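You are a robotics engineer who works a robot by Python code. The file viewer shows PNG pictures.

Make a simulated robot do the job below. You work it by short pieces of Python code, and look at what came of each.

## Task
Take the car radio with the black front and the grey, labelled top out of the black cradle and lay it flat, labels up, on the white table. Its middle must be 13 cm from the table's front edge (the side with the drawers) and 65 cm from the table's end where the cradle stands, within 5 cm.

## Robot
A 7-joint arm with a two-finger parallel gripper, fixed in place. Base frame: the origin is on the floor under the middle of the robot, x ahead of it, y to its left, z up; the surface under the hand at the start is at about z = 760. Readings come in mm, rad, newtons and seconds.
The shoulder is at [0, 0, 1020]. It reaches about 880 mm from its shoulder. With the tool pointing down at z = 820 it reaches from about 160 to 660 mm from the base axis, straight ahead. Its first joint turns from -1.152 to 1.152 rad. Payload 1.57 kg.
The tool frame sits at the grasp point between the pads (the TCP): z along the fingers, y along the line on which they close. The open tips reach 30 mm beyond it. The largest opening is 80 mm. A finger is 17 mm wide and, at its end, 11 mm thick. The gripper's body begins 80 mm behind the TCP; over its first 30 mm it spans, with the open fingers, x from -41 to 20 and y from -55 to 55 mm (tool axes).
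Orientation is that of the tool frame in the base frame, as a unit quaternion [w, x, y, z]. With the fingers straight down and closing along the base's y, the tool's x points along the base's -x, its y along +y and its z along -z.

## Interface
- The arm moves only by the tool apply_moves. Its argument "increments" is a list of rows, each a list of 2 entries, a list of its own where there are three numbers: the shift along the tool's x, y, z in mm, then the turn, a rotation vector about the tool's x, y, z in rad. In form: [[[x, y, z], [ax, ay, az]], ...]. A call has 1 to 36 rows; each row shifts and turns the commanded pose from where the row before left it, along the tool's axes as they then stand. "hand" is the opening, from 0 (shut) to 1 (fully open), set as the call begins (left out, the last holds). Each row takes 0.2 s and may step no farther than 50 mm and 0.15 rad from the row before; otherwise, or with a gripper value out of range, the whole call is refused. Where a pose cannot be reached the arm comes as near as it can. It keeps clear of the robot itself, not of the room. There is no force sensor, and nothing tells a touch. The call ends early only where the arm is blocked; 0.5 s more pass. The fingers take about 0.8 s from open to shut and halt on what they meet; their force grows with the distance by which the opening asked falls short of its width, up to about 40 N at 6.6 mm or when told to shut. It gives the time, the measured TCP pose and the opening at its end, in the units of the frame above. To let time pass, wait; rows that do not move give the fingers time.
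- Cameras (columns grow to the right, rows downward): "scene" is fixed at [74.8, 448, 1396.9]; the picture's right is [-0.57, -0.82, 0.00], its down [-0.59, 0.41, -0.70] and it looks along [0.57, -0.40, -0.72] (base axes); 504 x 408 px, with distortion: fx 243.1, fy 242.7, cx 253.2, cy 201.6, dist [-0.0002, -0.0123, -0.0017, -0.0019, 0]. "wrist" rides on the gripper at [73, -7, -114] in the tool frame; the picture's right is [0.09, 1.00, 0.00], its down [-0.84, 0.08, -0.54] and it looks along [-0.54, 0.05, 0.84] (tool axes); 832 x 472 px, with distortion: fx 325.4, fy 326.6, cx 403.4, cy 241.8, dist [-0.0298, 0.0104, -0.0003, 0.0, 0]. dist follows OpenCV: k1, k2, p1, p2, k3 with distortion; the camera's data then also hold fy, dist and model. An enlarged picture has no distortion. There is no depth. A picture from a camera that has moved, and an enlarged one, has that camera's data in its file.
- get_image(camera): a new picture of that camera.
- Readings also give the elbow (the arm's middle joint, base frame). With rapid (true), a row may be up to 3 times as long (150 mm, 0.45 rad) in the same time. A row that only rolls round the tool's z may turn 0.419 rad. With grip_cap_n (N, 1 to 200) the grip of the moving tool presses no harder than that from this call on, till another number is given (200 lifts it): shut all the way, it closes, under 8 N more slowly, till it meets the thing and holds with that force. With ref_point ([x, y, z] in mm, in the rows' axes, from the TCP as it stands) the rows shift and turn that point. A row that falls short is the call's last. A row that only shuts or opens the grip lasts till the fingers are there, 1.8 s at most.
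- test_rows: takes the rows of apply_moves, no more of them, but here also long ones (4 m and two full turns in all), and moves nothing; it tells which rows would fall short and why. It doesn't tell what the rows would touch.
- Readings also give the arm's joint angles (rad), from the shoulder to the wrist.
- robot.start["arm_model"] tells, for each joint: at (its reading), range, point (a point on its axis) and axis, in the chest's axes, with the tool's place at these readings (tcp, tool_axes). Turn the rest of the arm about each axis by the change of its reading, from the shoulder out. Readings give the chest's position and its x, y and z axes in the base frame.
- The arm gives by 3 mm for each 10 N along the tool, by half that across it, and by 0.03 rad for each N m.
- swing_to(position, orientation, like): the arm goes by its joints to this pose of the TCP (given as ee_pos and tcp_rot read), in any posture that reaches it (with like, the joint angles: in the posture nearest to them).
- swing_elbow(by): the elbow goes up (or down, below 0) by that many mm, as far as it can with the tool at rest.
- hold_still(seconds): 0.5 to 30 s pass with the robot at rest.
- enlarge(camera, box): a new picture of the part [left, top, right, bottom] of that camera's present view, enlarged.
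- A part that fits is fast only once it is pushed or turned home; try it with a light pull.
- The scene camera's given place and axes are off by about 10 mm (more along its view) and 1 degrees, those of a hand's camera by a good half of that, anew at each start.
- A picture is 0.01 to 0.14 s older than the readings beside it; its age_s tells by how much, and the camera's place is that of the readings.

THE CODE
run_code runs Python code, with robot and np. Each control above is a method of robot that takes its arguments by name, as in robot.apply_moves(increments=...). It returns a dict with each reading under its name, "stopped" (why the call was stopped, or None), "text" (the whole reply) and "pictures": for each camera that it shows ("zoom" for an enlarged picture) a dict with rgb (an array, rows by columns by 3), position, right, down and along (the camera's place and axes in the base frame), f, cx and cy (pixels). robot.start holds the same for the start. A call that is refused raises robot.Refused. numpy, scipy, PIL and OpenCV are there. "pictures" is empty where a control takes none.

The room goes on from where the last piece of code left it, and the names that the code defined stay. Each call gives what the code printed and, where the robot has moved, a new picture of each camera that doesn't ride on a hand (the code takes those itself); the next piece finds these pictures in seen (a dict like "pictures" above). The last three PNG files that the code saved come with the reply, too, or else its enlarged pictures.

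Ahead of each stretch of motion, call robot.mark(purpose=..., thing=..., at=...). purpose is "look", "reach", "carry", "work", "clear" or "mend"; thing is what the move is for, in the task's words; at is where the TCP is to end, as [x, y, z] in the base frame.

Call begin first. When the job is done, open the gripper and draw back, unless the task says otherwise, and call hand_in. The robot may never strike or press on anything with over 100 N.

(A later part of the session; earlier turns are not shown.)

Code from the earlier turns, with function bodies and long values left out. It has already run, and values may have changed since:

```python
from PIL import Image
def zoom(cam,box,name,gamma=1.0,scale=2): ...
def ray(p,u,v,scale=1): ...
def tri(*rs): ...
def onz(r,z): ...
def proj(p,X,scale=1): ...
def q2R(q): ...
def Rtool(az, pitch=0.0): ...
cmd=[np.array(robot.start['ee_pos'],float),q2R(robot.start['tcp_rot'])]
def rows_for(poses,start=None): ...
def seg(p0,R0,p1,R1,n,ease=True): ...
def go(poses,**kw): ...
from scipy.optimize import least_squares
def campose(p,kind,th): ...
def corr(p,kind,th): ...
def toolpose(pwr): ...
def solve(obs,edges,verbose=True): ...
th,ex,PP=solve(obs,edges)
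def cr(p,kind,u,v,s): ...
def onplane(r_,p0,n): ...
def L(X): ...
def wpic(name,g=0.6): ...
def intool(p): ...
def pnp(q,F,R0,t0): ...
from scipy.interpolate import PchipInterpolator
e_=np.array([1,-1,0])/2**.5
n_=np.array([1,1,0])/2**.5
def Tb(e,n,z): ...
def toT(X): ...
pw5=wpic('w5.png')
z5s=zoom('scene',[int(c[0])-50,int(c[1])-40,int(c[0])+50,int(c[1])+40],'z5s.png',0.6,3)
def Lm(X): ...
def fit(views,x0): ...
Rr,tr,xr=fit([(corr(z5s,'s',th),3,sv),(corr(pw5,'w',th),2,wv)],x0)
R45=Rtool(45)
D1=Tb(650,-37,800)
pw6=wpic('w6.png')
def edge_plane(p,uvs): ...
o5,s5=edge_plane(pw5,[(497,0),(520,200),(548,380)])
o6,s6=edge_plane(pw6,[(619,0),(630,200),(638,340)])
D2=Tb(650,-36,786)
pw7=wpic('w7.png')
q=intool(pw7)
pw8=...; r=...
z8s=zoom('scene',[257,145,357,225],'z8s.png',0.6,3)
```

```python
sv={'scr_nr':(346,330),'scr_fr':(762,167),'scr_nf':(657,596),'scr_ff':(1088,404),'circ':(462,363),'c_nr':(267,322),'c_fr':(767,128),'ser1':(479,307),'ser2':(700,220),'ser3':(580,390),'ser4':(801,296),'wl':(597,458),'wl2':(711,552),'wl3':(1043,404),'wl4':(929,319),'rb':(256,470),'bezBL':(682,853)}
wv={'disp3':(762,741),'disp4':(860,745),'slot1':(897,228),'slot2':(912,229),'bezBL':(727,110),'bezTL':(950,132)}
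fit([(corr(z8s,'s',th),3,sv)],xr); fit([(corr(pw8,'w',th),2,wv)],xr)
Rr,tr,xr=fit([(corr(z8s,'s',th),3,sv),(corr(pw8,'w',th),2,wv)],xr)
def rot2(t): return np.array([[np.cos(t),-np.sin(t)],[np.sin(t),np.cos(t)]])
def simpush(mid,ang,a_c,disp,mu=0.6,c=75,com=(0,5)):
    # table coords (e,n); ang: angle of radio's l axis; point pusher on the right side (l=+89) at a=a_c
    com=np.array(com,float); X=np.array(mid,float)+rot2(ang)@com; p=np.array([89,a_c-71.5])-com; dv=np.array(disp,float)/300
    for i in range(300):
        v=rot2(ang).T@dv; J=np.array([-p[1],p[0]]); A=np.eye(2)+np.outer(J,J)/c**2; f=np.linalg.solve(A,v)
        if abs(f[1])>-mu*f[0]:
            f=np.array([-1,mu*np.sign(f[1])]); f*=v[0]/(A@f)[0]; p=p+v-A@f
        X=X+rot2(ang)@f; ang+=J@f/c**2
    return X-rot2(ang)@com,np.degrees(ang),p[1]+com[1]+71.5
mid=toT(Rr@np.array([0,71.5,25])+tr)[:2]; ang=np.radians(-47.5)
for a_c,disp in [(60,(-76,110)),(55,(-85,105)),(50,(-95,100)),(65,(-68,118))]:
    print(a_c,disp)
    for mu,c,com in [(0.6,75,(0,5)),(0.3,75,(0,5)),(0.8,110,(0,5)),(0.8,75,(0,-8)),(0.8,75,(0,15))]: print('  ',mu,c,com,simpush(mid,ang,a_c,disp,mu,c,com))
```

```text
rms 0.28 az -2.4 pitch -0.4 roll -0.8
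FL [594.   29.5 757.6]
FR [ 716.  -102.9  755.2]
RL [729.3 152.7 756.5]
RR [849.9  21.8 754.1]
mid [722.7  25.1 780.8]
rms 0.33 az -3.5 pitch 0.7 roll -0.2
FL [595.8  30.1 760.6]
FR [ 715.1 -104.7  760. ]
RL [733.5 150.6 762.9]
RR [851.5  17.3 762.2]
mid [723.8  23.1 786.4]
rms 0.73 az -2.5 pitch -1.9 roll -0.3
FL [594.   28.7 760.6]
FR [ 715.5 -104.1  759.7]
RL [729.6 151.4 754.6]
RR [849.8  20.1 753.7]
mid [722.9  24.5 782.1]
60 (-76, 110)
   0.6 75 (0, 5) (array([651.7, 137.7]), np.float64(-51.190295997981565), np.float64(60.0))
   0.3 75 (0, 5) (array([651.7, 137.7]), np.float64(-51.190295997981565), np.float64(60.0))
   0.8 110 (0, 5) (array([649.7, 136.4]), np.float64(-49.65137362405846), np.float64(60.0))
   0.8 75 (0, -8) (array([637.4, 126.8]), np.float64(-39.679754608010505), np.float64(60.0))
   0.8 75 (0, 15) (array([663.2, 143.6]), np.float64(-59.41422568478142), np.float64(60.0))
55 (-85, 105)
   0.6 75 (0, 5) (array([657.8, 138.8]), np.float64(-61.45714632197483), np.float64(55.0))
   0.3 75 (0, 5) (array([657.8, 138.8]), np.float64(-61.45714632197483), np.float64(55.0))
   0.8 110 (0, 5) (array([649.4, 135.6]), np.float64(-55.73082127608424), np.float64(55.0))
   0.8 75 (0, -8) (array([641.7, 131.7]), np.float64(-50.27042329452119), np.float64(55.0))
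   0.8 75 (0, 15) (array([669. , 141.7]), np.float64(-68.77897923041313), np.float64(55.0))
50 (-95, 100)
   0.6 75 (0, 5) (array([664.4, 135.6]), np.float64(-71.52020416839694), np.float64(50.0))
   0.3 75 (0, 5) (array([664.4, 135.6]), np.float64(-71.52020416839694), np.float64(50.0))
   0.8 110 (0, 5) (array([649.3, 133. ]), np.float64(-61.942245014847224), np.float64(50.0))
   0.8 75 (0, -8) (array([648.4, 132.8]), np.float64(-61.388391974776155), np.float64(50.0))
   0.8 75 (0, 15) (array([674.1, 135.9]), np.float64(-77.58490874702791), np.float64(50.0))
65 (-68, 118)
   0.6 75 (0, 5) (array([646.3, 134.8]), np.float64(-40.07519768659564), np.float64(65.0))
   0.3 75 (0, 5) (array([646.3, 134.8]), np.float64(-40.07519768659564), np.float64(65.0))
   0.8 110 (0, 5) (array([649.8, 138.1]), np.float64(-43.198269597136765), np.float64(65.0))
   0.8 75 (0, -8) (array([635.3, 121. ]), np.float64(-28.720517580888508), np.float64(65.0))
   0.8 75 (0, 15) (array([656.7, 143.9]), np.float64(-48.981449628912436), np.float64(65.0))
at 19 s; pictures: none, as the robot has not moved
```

```python
def spath(W,N,acc=3,dec=3):
    W=np.array(W,float); d=np.r_[0,np.cumsum(np.linalg.norm(np.diff(W,axis=0),axis=1))]; sp=PchipInterpolator(d,W)
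    v=np.minimum(np.minimum(np.arange(1,N+1)/acc,np.arange(N,0,-1)/dec),1); ss=np.cumsum(v)/v.sum()*d[-1]
    return [(Tb(*sp(s)),R45) for s in ss]
path=spath([(650,-36,786),(660,-62,786),(705,-84,786),(755,-92,786),(789,-92,786)],10)
t=robot.test_rows(increments=rows_for(path+[(Tb(720,-50,786),R45),(Tb(649,11,786),R45)]))['text']; print(t)
if 'every row is in reach' in t:
    robot.mark(purpose='mend',thing='car radio',at=path[-1][0].tolist())
    r=go(path,hand=1.0)
    pw9=wpic('w9.png')
    z9s=zoom('scene',[257,145,357,225],'z9s.png',0.6,3)
```

```text
every row is in reach
time_s: 21.8
ee_pos: [537.5, -294.3, 785.7]
tcp_rot: [0.271, 0.27, 0.653, 0.654]
width: 80.2
joint angles: [0.869, 1.536, 0.209, 0.592, 1.513, 1.632, -0.768]
elbow: [234.6, -279.7, 967.5]
joints allow a turn about the tool's z of: [3.665, -2.443]
chest position: [-0.4, -0.1, 1019.7]
chest axes: [[1.0, 0.0, 0.0], [0.0, 1.0, 0.0], [0.0, 0.0, 1.0]]
stopped None pos err [-0.2  2.  -0.3] rot err mrad(tool) [-1.8  0.5 -0.8]
z9s.png (408, 504, 3) {'f': 1221.5, 'cx': -19.2, 'cy': 287.1}
at 22 s; pictures: scene, w9.png, z9s.png
```

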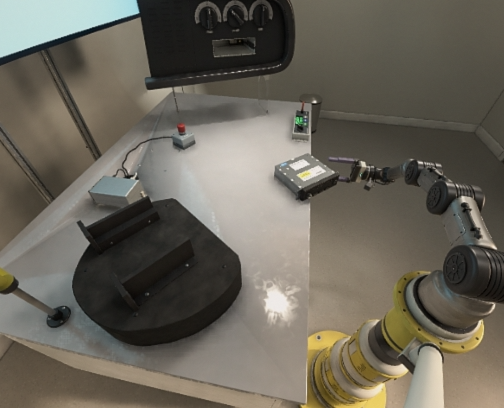

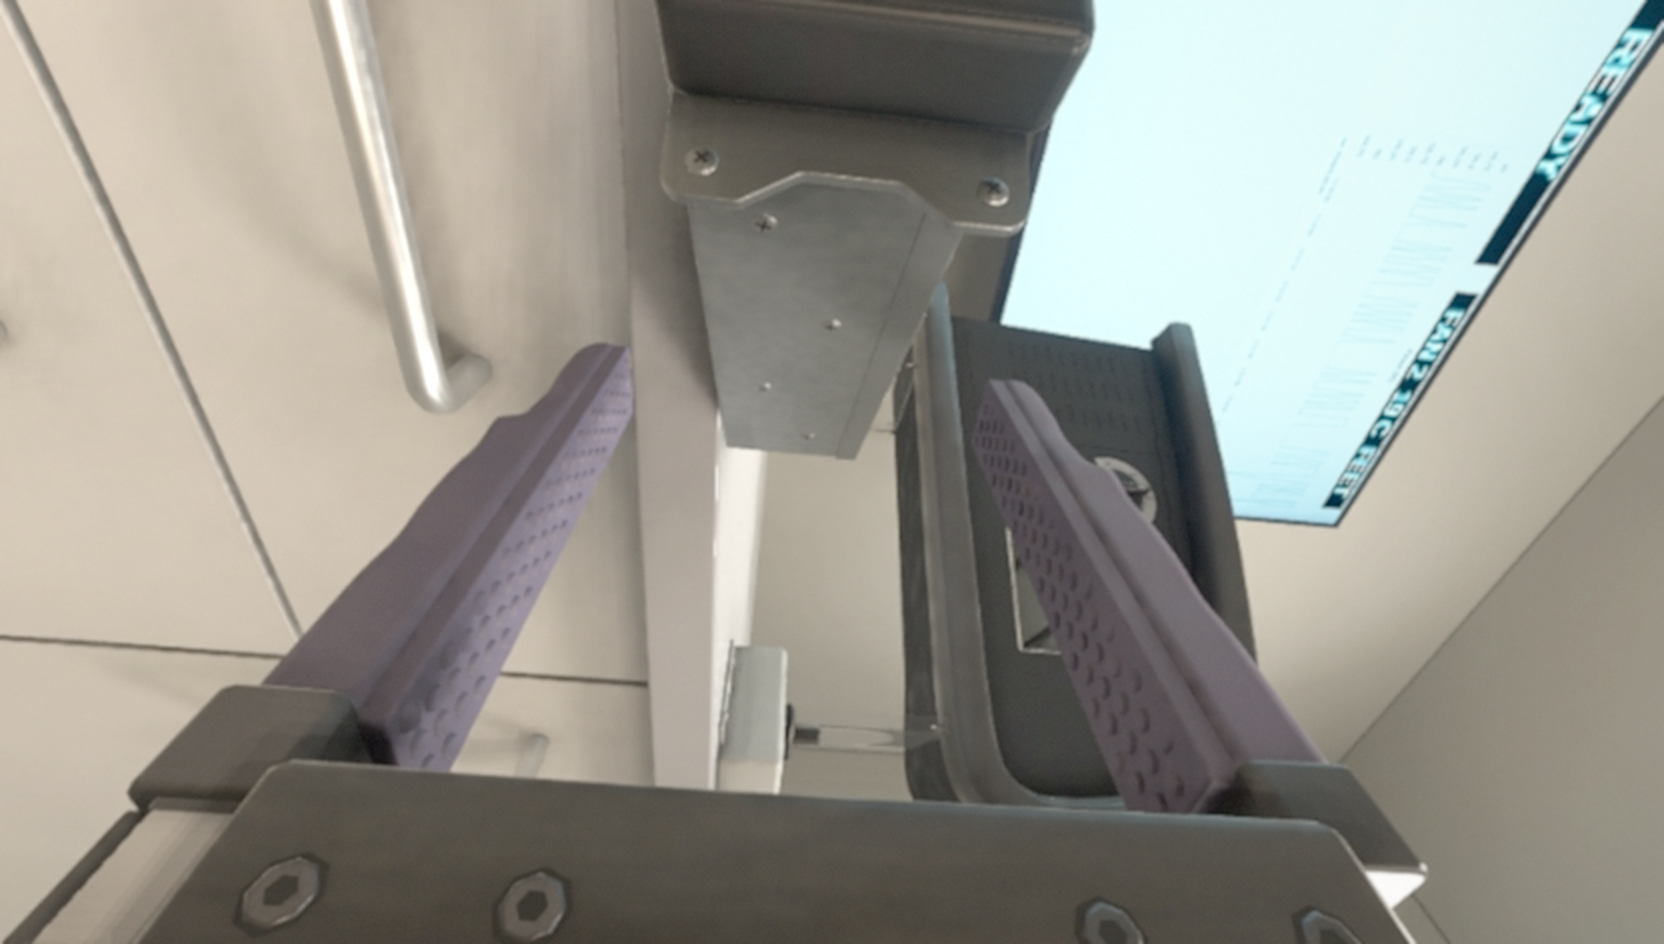

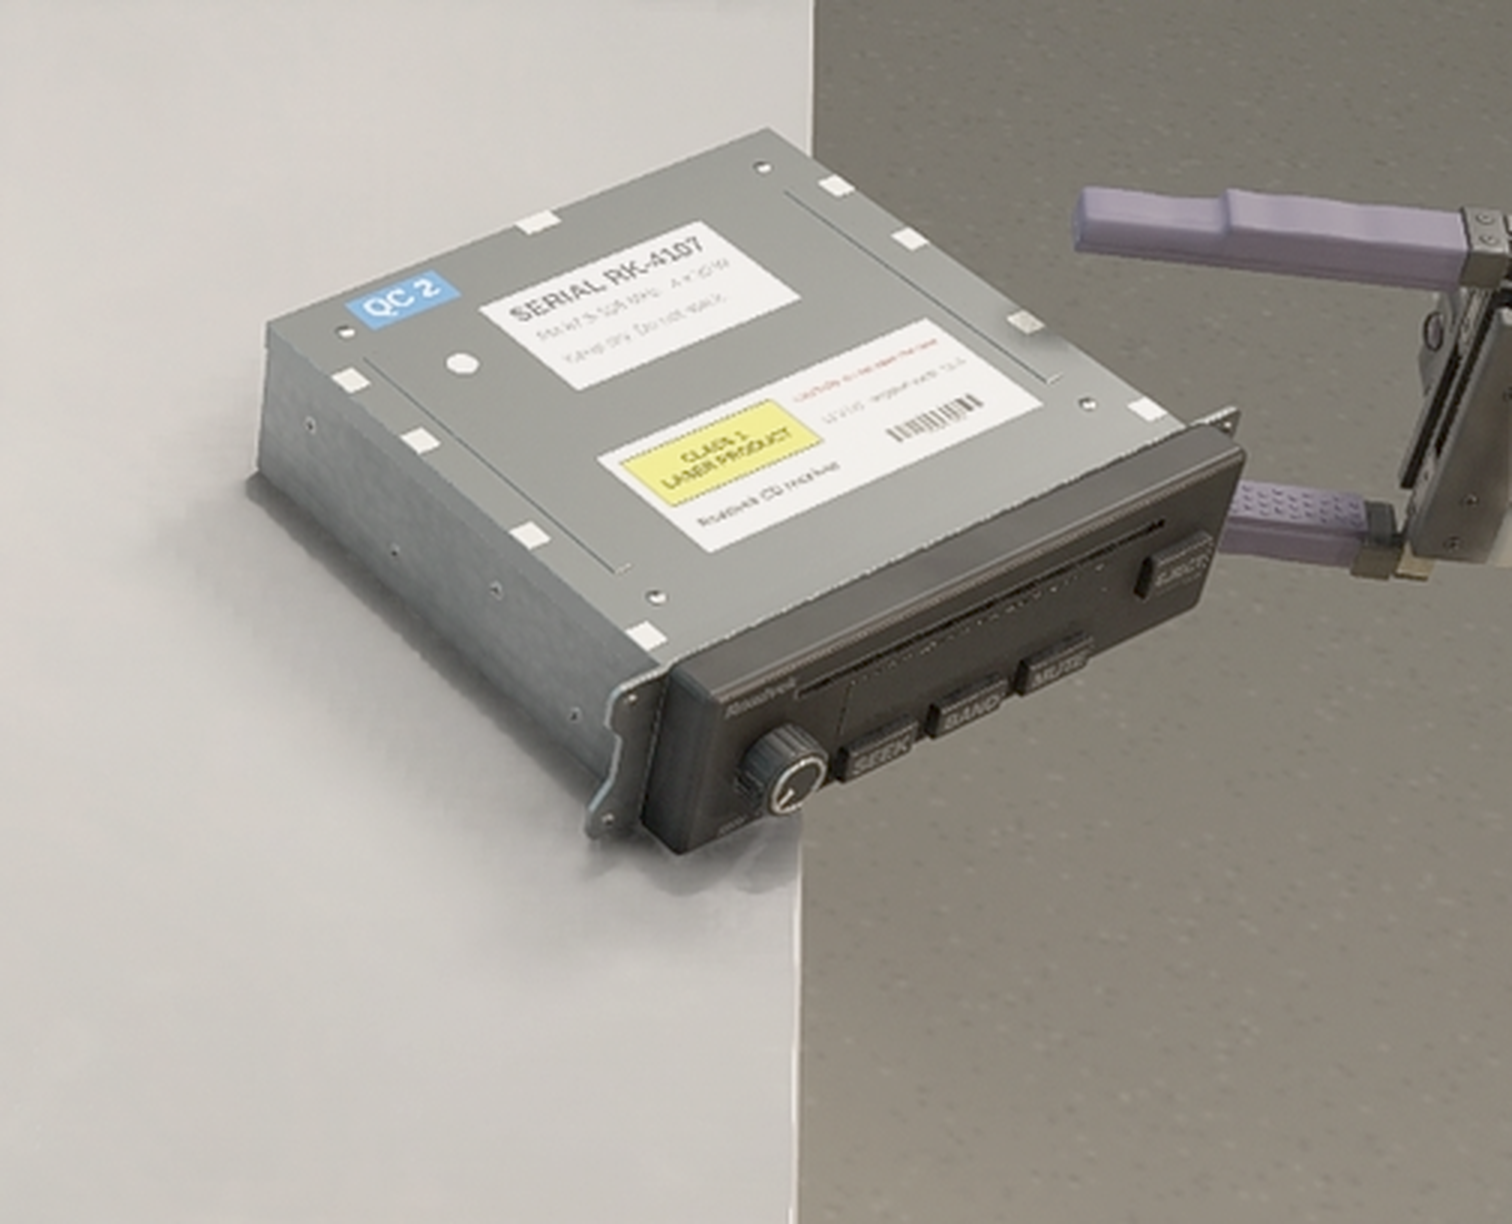

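```python
print(simpush(mid,ang,62,(-60,48)),simpush(mid,ang,62,(-60,48),0.8,110))
robot.mark(purpose='work',thing='car radio',at=Tb(655,10,786).tolist())
r=go([(cmd[0],R45)],hand=0.05)
if r['width']<20:
    path=spath([(789,-92,786),(783,-77,786),(755,-53,786),(724.6,-29.5,786)],14,2,3)
    r=go(path)
    pw10=wpic('w10.png')
    z10s=zoom('scene',[240,145,340,225],'z10s.png',0.6,3)
```

```text
(array([678.2,  81.6]), np.float64(-58.91704736791933), np.float64(62.0)) (array([672.3,  78.6]), np.float64(-54.68120531282286), np.float64(62.0))
time_s: 23.0
ee_pos: [537.5, -294.5, 785.8]
tcp_rot: [0.272, 0.27, 0.652, 0.654]
width: 3.5
joint angles: [0.869, 1.534, 0.211, 0.593, 1.515, 1.632, -0.77]
elbow: [234.6, -279.7, 967.5]
joints allow a turn about the tool's z of: [3.665, -2.443]
chest position: [-0.4, -0.1, 1019.7]
chest axes: [[1.0, 0.0, 0.0], [0.0, 1.0, 0.0], [0.0, 0.0, 1.0]]
stopped None pos err [-0.2  1.8 -0.2] rot err mrad(tool) [-3.7 -1.4 -1.5]
time_s: 26.2
ee_pos: [534.0, -208.4, 785.5]
tcp_rot: [0.273, 0.271, 0.652, 0.654]
width: 2.9
joint angles: [0.764, 1.258, 0.452, 0.909, 1.593, 1.56, -1.051]
elbow: [255.7, -244.9, 1022.0]
joints allow a turn about the tool's z of: [4.014, -2.094]
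chest position: [-0.5, -0.2, 1019.7]
chest axes: [[1.0, 0.0, 0.0001], [0.0, 1.0, 0.0001], [-0.0001, -0.0001, 1.0]]
stopped None pos err [-2.4 -1.8 -0.5] rot err mrad(tool) [-3.7 -4.  -1.5]
z10s.png (408, 504, 3) {'f': 1222.6, 'cx': 66.4, 'cy': 287.3}
at 26 s; pictures: scene, w10.png, z10s.png
```

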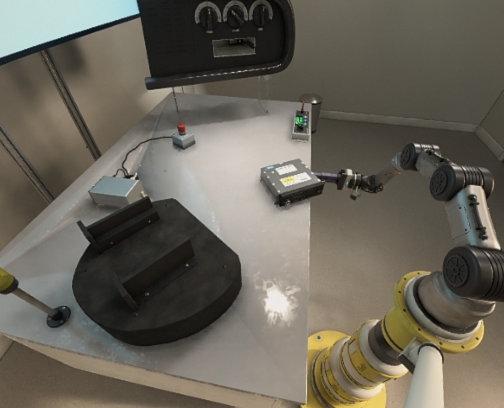

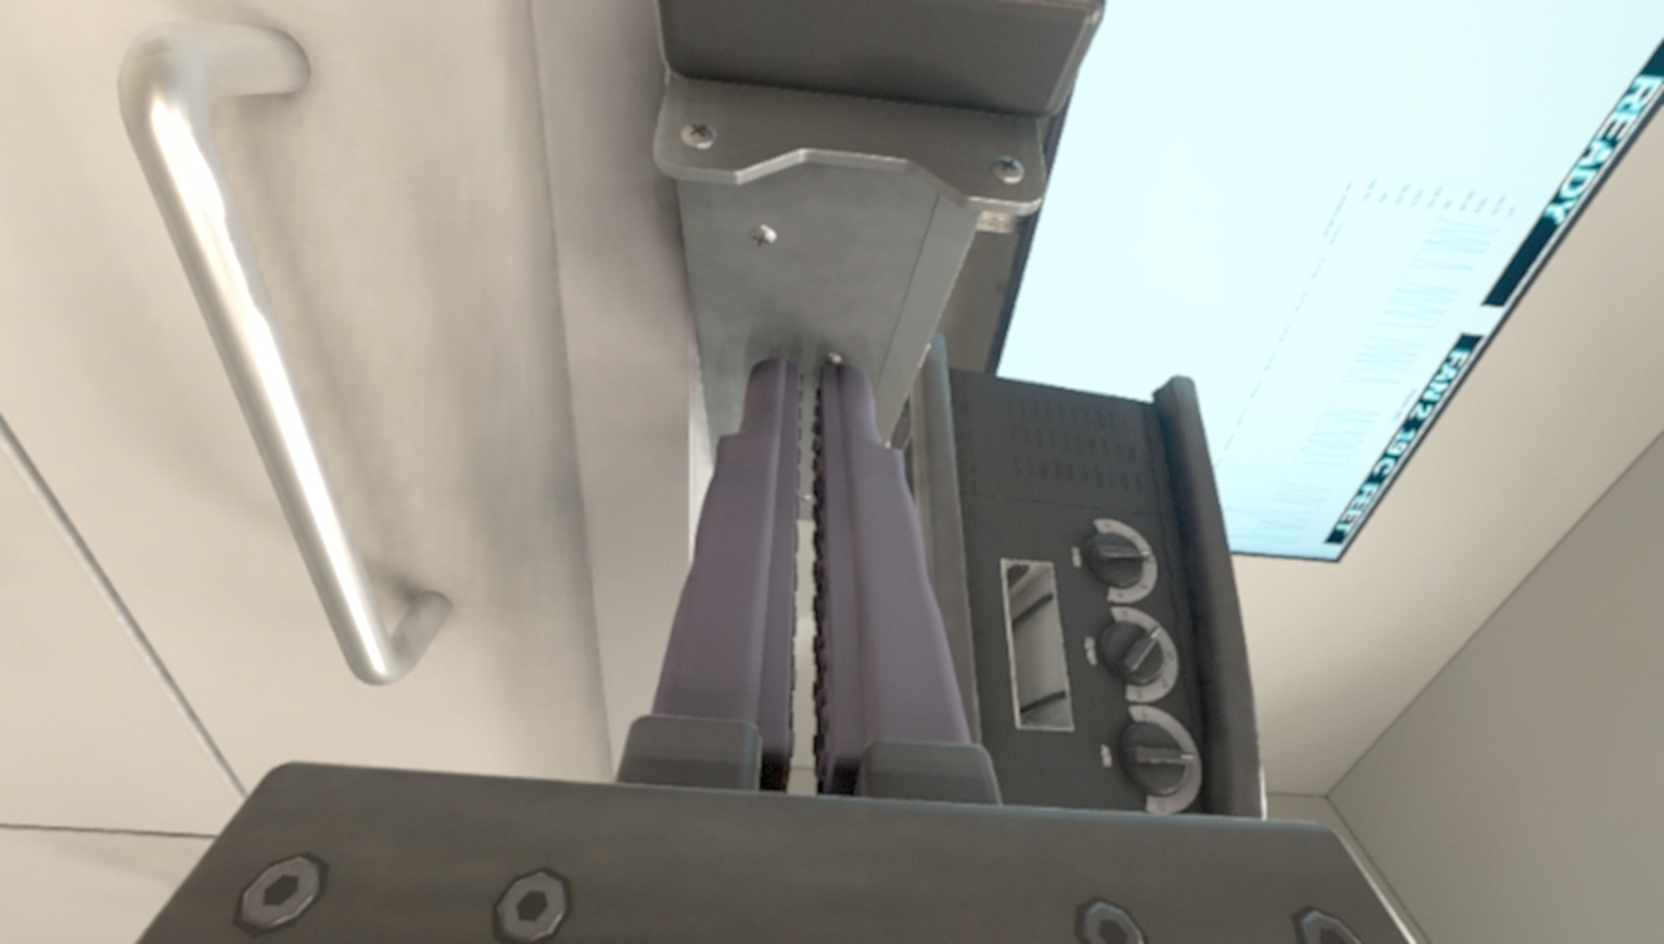

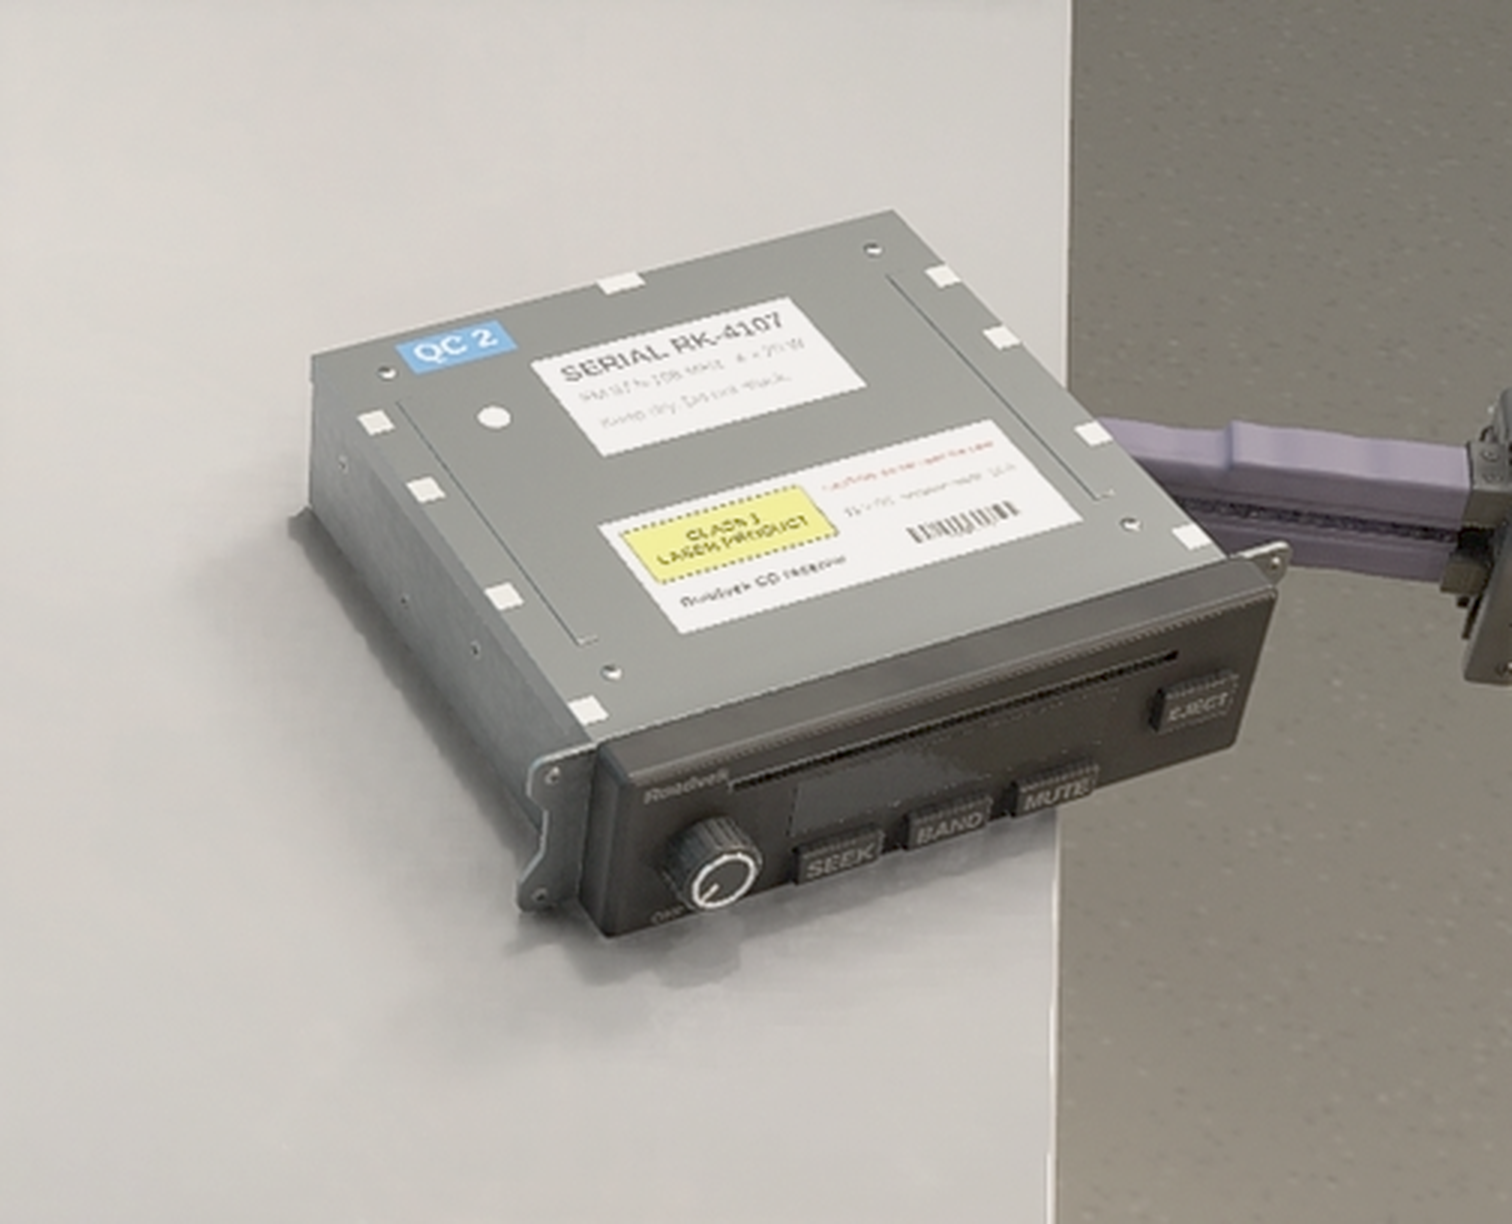

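```python
sv={'scr_nr':(387,372),'scr_fr':(873,247),'scr_nf':(611,671),'scr_ff':(1131,523),'circ':(494,417),'c_nr':(311,356),'c_fr':(893,209),'ser1':(530,362),'ser2':(790,296),'ser3':(606,456),'ser4':(867,384),'wl':(598,524),'wl2':(682,634),'wl3':(1083,518),'wl4':(992,420),'bezBL':(608,937)}
Rr,tr,xr=fit([(corr(z10s,'s',th),3,sv)],xr)
mid2=toT(Rr@np.array([0,71.5,25])+tr)[:2]; ang2=np.arctan2(Rr[:,0]@n_,Rr[:,0]@e_)
tipc=Tb(724.6-8.5,0.5,786); pc=Rr.T@(tipc-tr); print(mid2,np.degrees(ang2),pc)
for c in (70,85,110):
    s=least_squares(lambda d: simpush(mid2,ang2,pc[1],d,0.8,c)[0]-[650,131],[-50,45],diff_step=1e-3); print(c,s.x,simpush(mid2,ang2,pc[1],s.x,0.8,c))
```

```text
rms 0.31 az -11.8 pitch -0.4 roll -0.7
FL [549.6 107.3 758.8]
FR [648.  -43.4 756.7]
RL [703.4 206.5 757.6]
RR [800.7  57.5 755.5]
mid [675.7  81.8 782.1]
[675.7  81.8] -56.85316339903417 [90.1 60.8 29.8]
70 [-37.9  44.3] (array([650., 131.]), np.float64(-65.2489811278277), np.float64(60.80871023268212))
85 [-32.2  46.3] (array([650., 131.]), np.float64(-61.37272074238411), np.float64(60.80871023268212))
110 [-29.   47.7] (array([650., 131.]), np.float64(-59.13966107316225), np.float64(60.80871023268212))
at 26 s; pictures: none, as the robot has not moved
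```

```python
dd=np.array([-43,45.]); print(simpush(mid2,ang2,pc[1],dd,0.8,85))
E=Tb(724.6+dd[0],-29.5+dd[1],786)
robot.mark(purpose='work',thing='car radio',at=E.tolist())
r=go(seg(cmd[0],R45,E,R45,9))
z11s=zoom('scene',[228,145,328,225],'z11s.png',0.6,3)
```

```text
(array([645.4, 131.9]), np.float64(-65.58024242656792), np.float64(60.80871023268212))
time_s: 28.3
ee_pos: [537.1, -147.3, 784.8]
tcp_rot: [0.273, 0.27, 0.653, 0.653]
width: 2.9
joint angles: [0.672, 1.15, 0.553, 1.04, 1.681, 1.527, -1.178]
elbow: [272.2, -214.9, 1037.8]
joints allow a turn about the tool's z of: [4.189, -1.92]
chest position: [-0.4, -0.2, 1019.7]
chest axes: [[1.0, 0.0, 0.0], [0.0, 1.0, 0.0001], [0.0, -0.0001, 1.0]]
stopped None pos err [-0.7 -2.9 -1.2] rot err mrad(tool) [-1.6 -2.7 -3.9]
z11s.png (408, 504, 3) {'f': 1223.6, 'cx': 126.5, 'cy': 287.4}
at 28 s; pictures: scene, z11s.png
```

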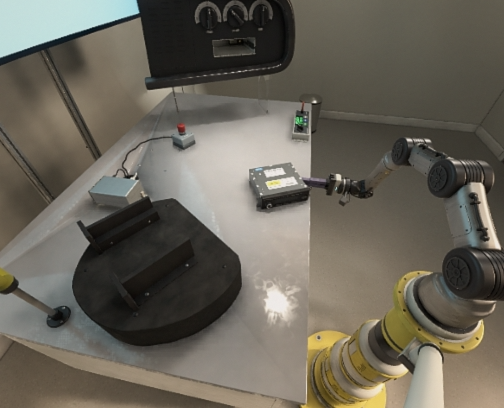

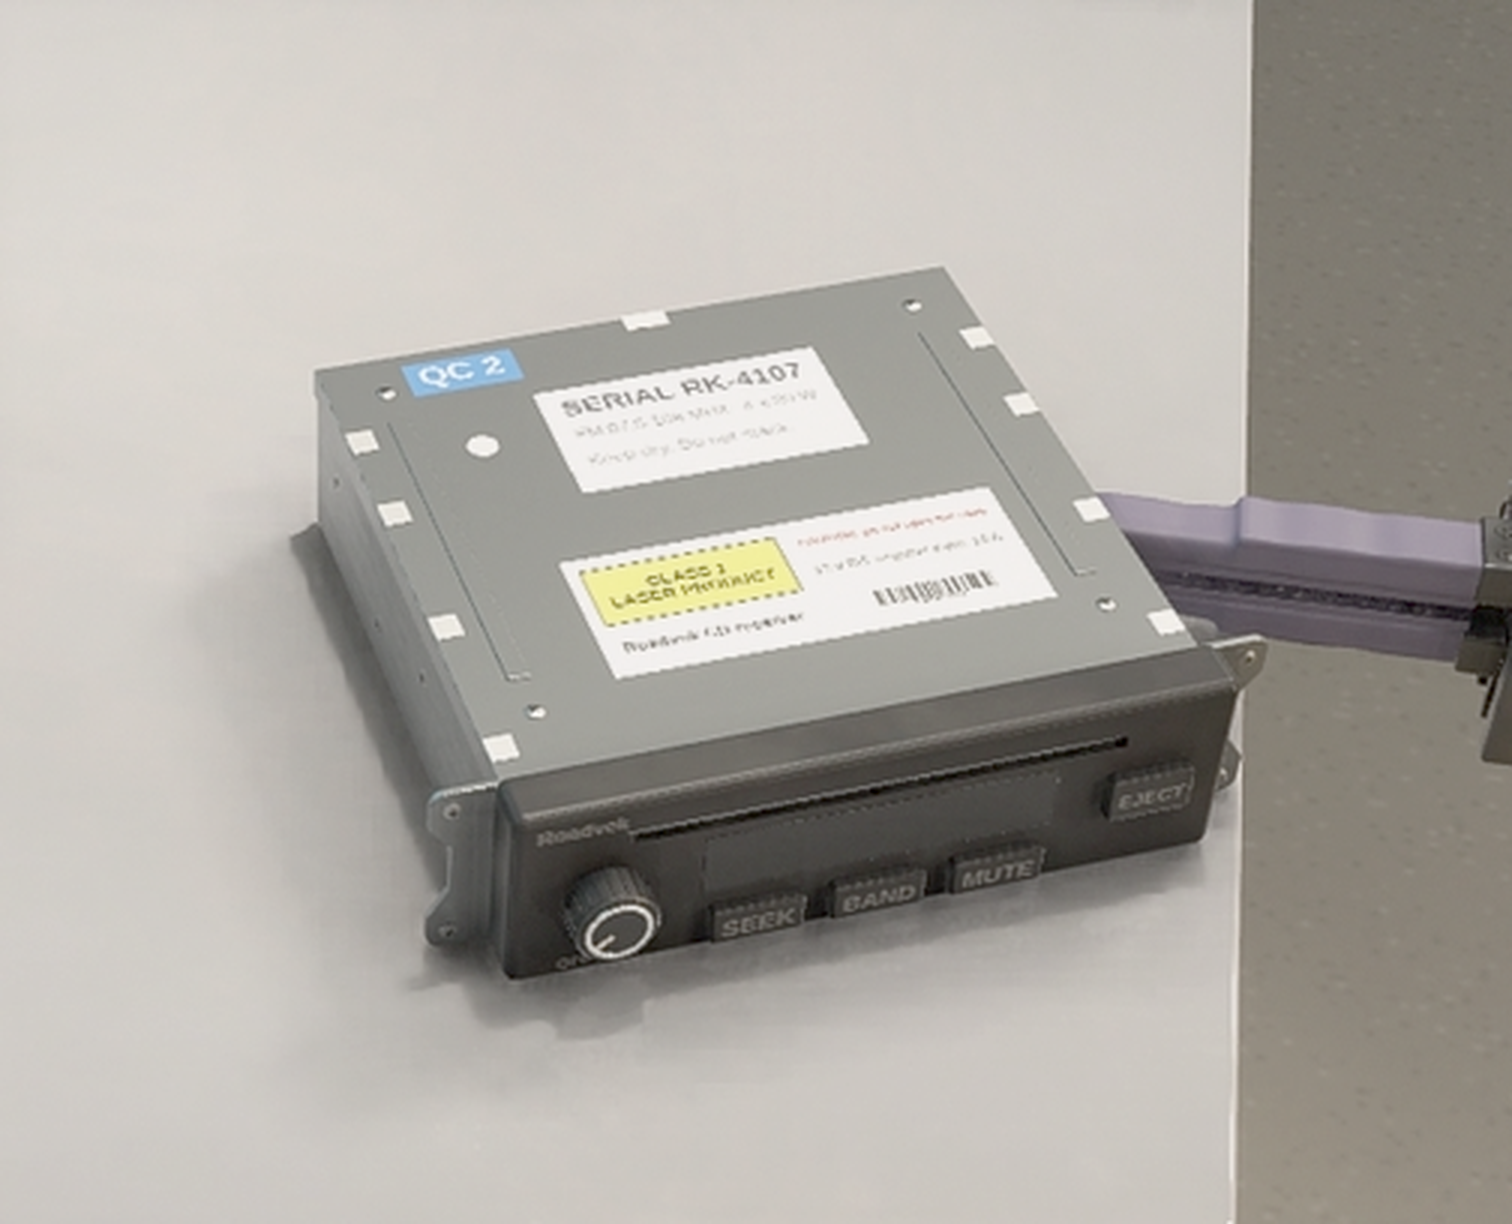

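```python
sv={'scr_nr':(387,393),'scr_fr':(912,304),'scr_nf':(536,711),'scr_ff':(1106,604),'circ':(483,445),'c_nr':(315,371),'c_fr':(942,266),'ser1':(534,394),'ser2':(811,347),'ser3':(583,492),'ser4':(869,443),'wl':(560,563),'wl2':(617,680),'wl3':(1057,595),'wl4':(990,487),'bezBL':(510,979)}
Rr,tr,xr=fit([(corr(z11s,'s',th),3,sv)],xr)
m=toT(Rr@np.array([0,71.5,25])+tr)
if np.hypot(m[0]-650,m[1]-130)<20:
    e0,n0,_=toT(cmd[0])
    end=Tb(e0+8,n0-95,900)
    robot.mark(purpose='clear',thing='car radio',at=end.tolist())
    r=go([(Tb(e0+2,n0-8,788),R45),(Tb(e0+4,n0-26,802),R45),(Tb(e0+5,n0-46,826),R45)])
    r=go([(Tb(e0+6,n0-66,855),R45),(Tb(e0+7,n0-82,880),R45),(Tb(e0+8,n0-92,895),R45),(end,R45)],hand=1.0)
    z12s=zoom('scene',[228,145,328,225],'z12s.png',0.6,3)
    p=robot.get_image(camera='scene')['pictures']['scene']; Image.fromarray(p['rgb']).resize((1512,1224),Image.LANCZOS).save('s12.png')
```

```text
rms 0.35 az -18.7 pitch -0.2 roll -0.8
FL [524.7 171.4 758. ]
FR [604.5  10.1 755.4]
RL [689.1 251.7 757.2]
RR [768.1  92.2 754.7]
mid [646.8 131.1 781.3]
time_s: 29.3
ee_pos: [509.2, -179.3, 823.4]
tcp_rot: [0.271, 0.273, 0.653, 0.653]
width: 3.3
joint angles: [0.761, 1.042, 0.569, 1.117, 1.595, 1.56, -1.155]
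elbow: [248.0, -241.9, 1076.7]
joints allow a turn about the tool's z of: [4.189, -1.92]
chest position: [-0.4, -0.1, 1019.7]
chest axes: [[1.0, 0.0, 0.0], [0.0, 1.0, 0.0], [0.0, 0.0, 1.0]]
stopped None pos err [ 0.4  1.1 -2.6] rot err mrad(tool) [ 1.1 -4.   2.6]
time_s: 30.5
ee_pos: [476.6, -217.2, 900.1]
tcp_rot: [0.27, 0.27, 0.654, 0.653]
width: 80.1
joint angles: [0.862, 0.859, 0.559, 1.222, 1.503, 1.606, -1.07]
elbow: [212.7, -248.1, 1140.0]
joints allow a turn about the tool's z of: [4.014, -2.094]
chest position: [-0.4, -0.1, 1019.7]
chest axes: [[1.0, 0.0, 0.0], [0.0, 1.0, 0.0], [0.0, 0.0, 1.0]]
stopped None pos err [ 0.3 -0.   0.1] rot err mrad(tool) [ 1.3  1.8 -0.5]
z12s.png (408, 504, 3) {'f': 1223.6, 'cx': 126.5, 'cy': 287.4}
at 31 s; pictures: scene, z12s.png, s12.png
```

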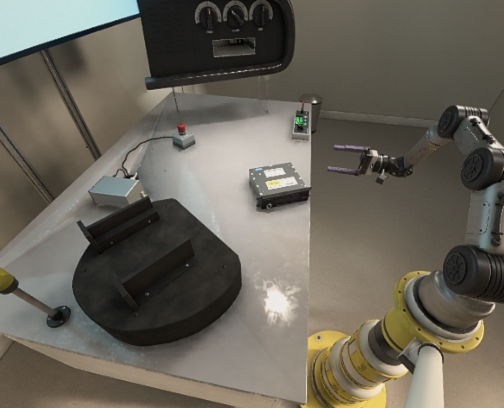

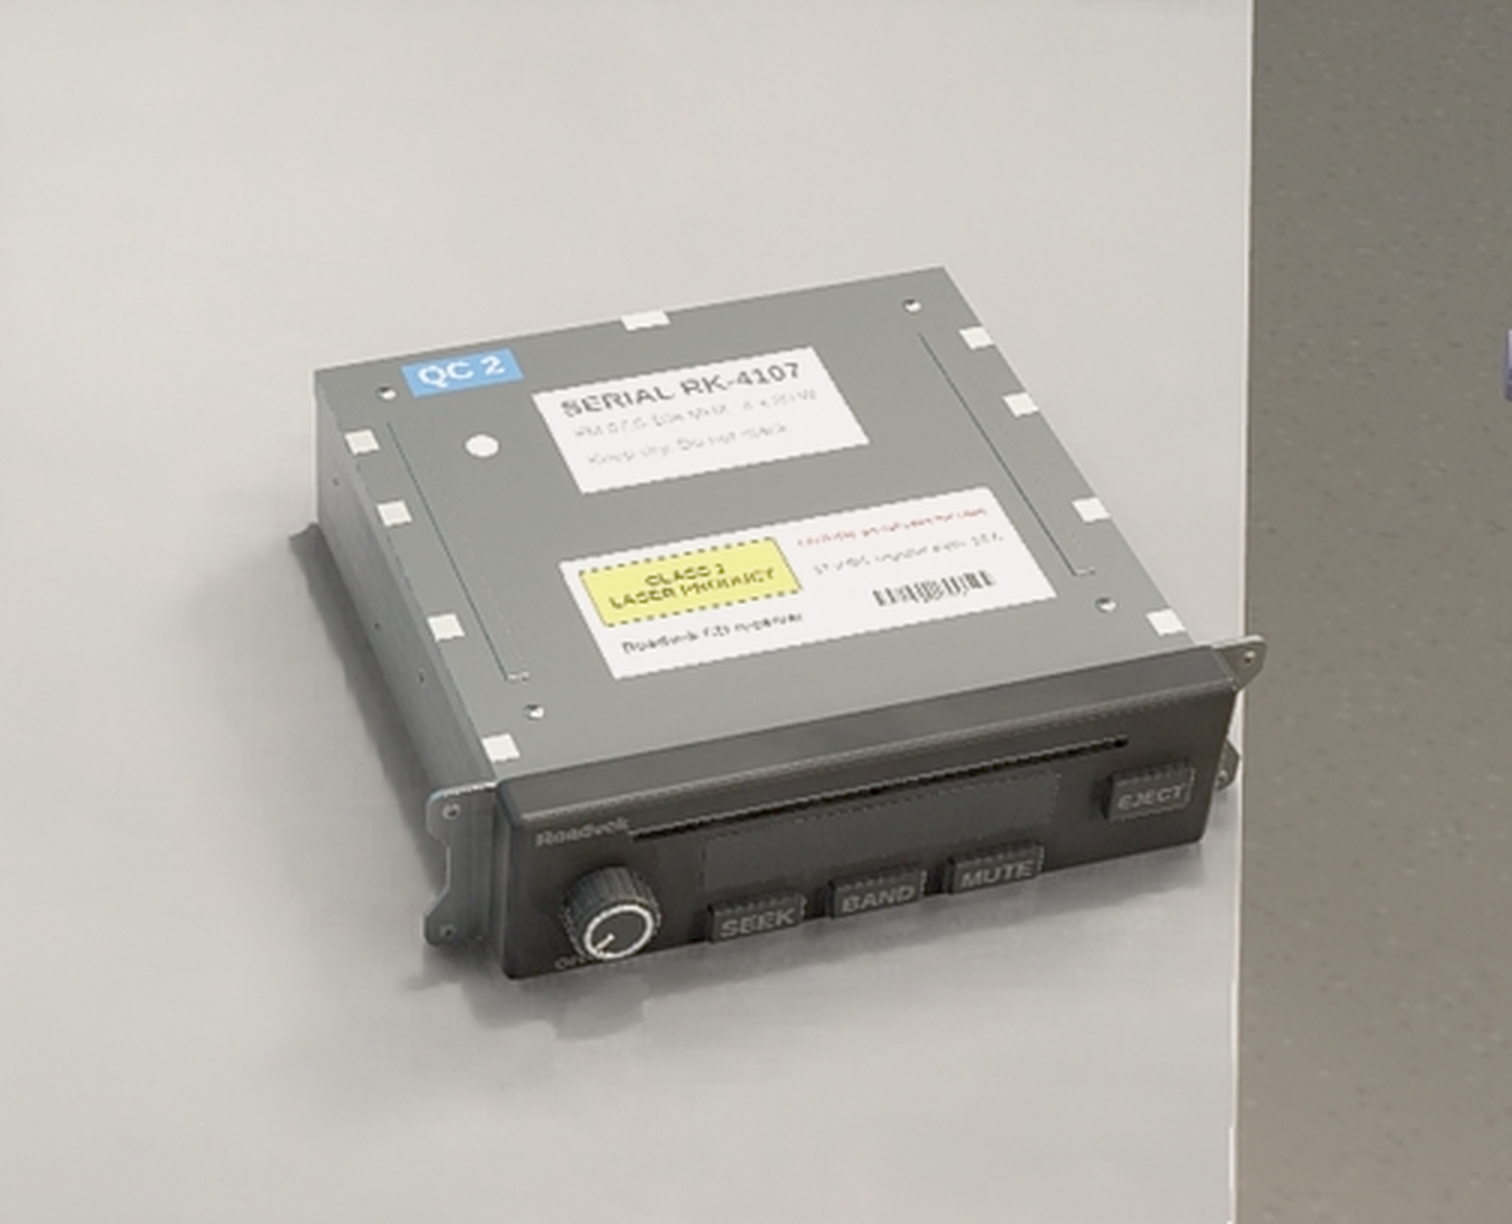

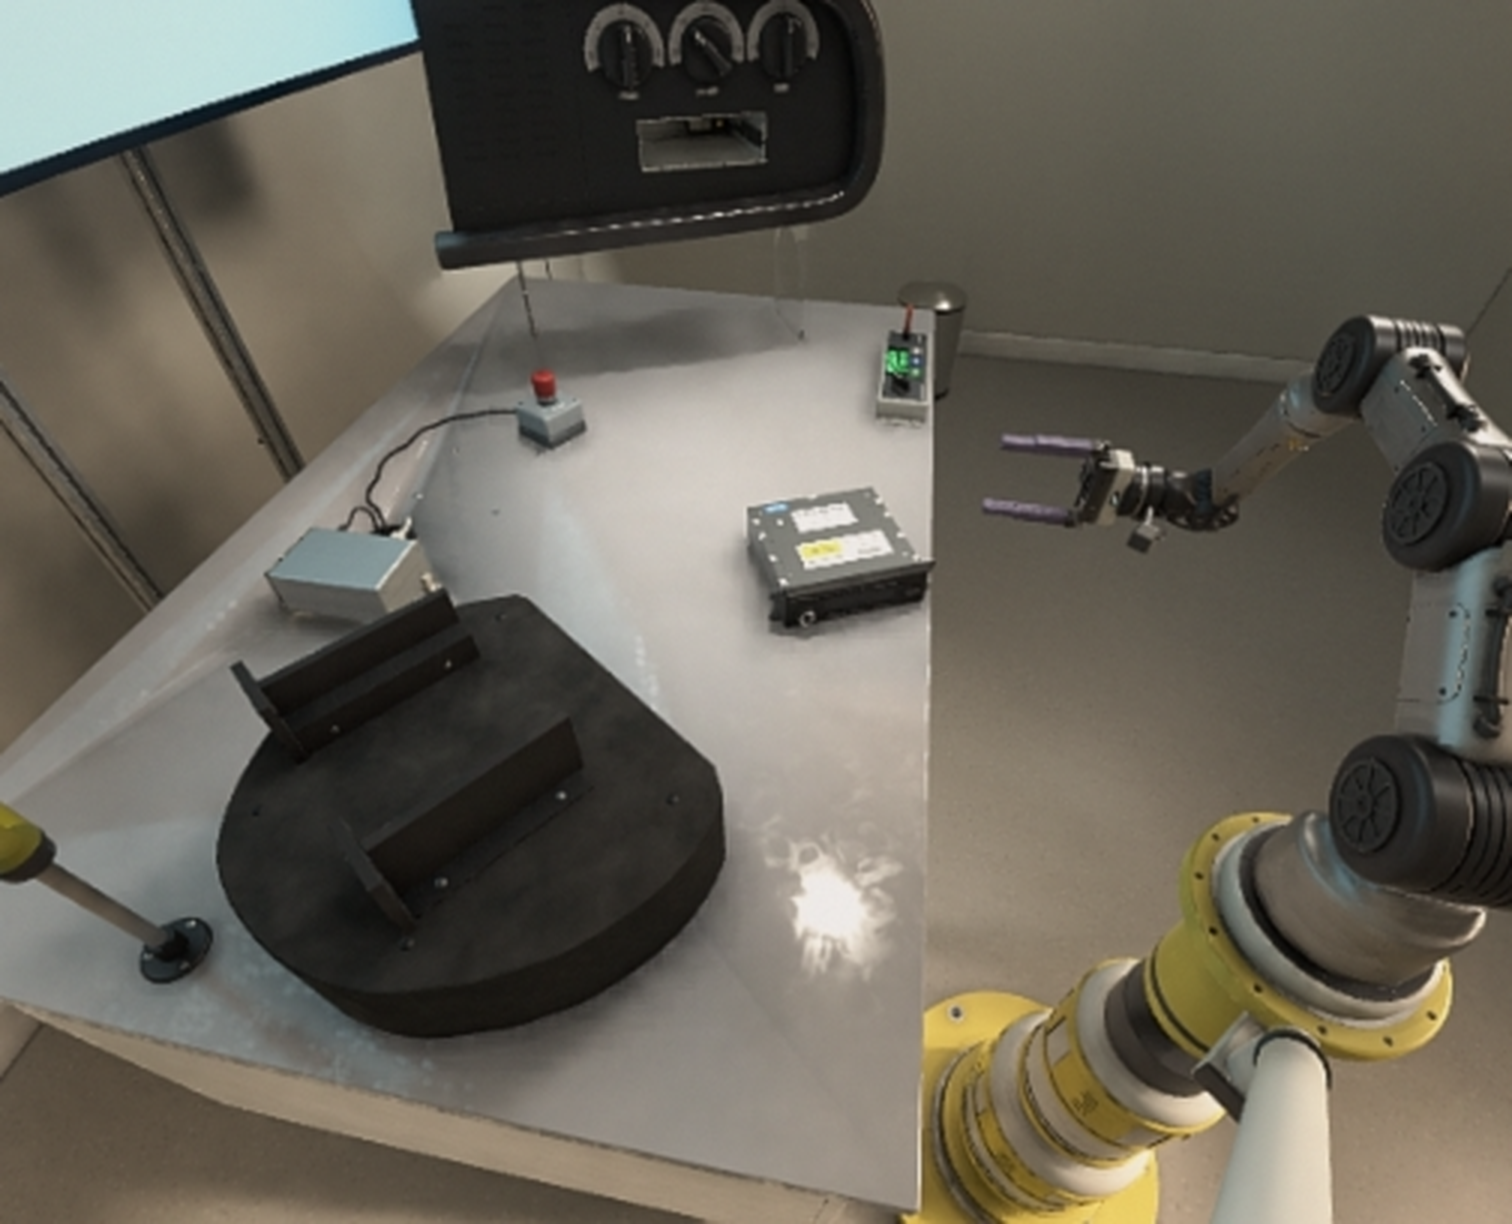

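Request:
hand_in()

```text
Handed in.
```

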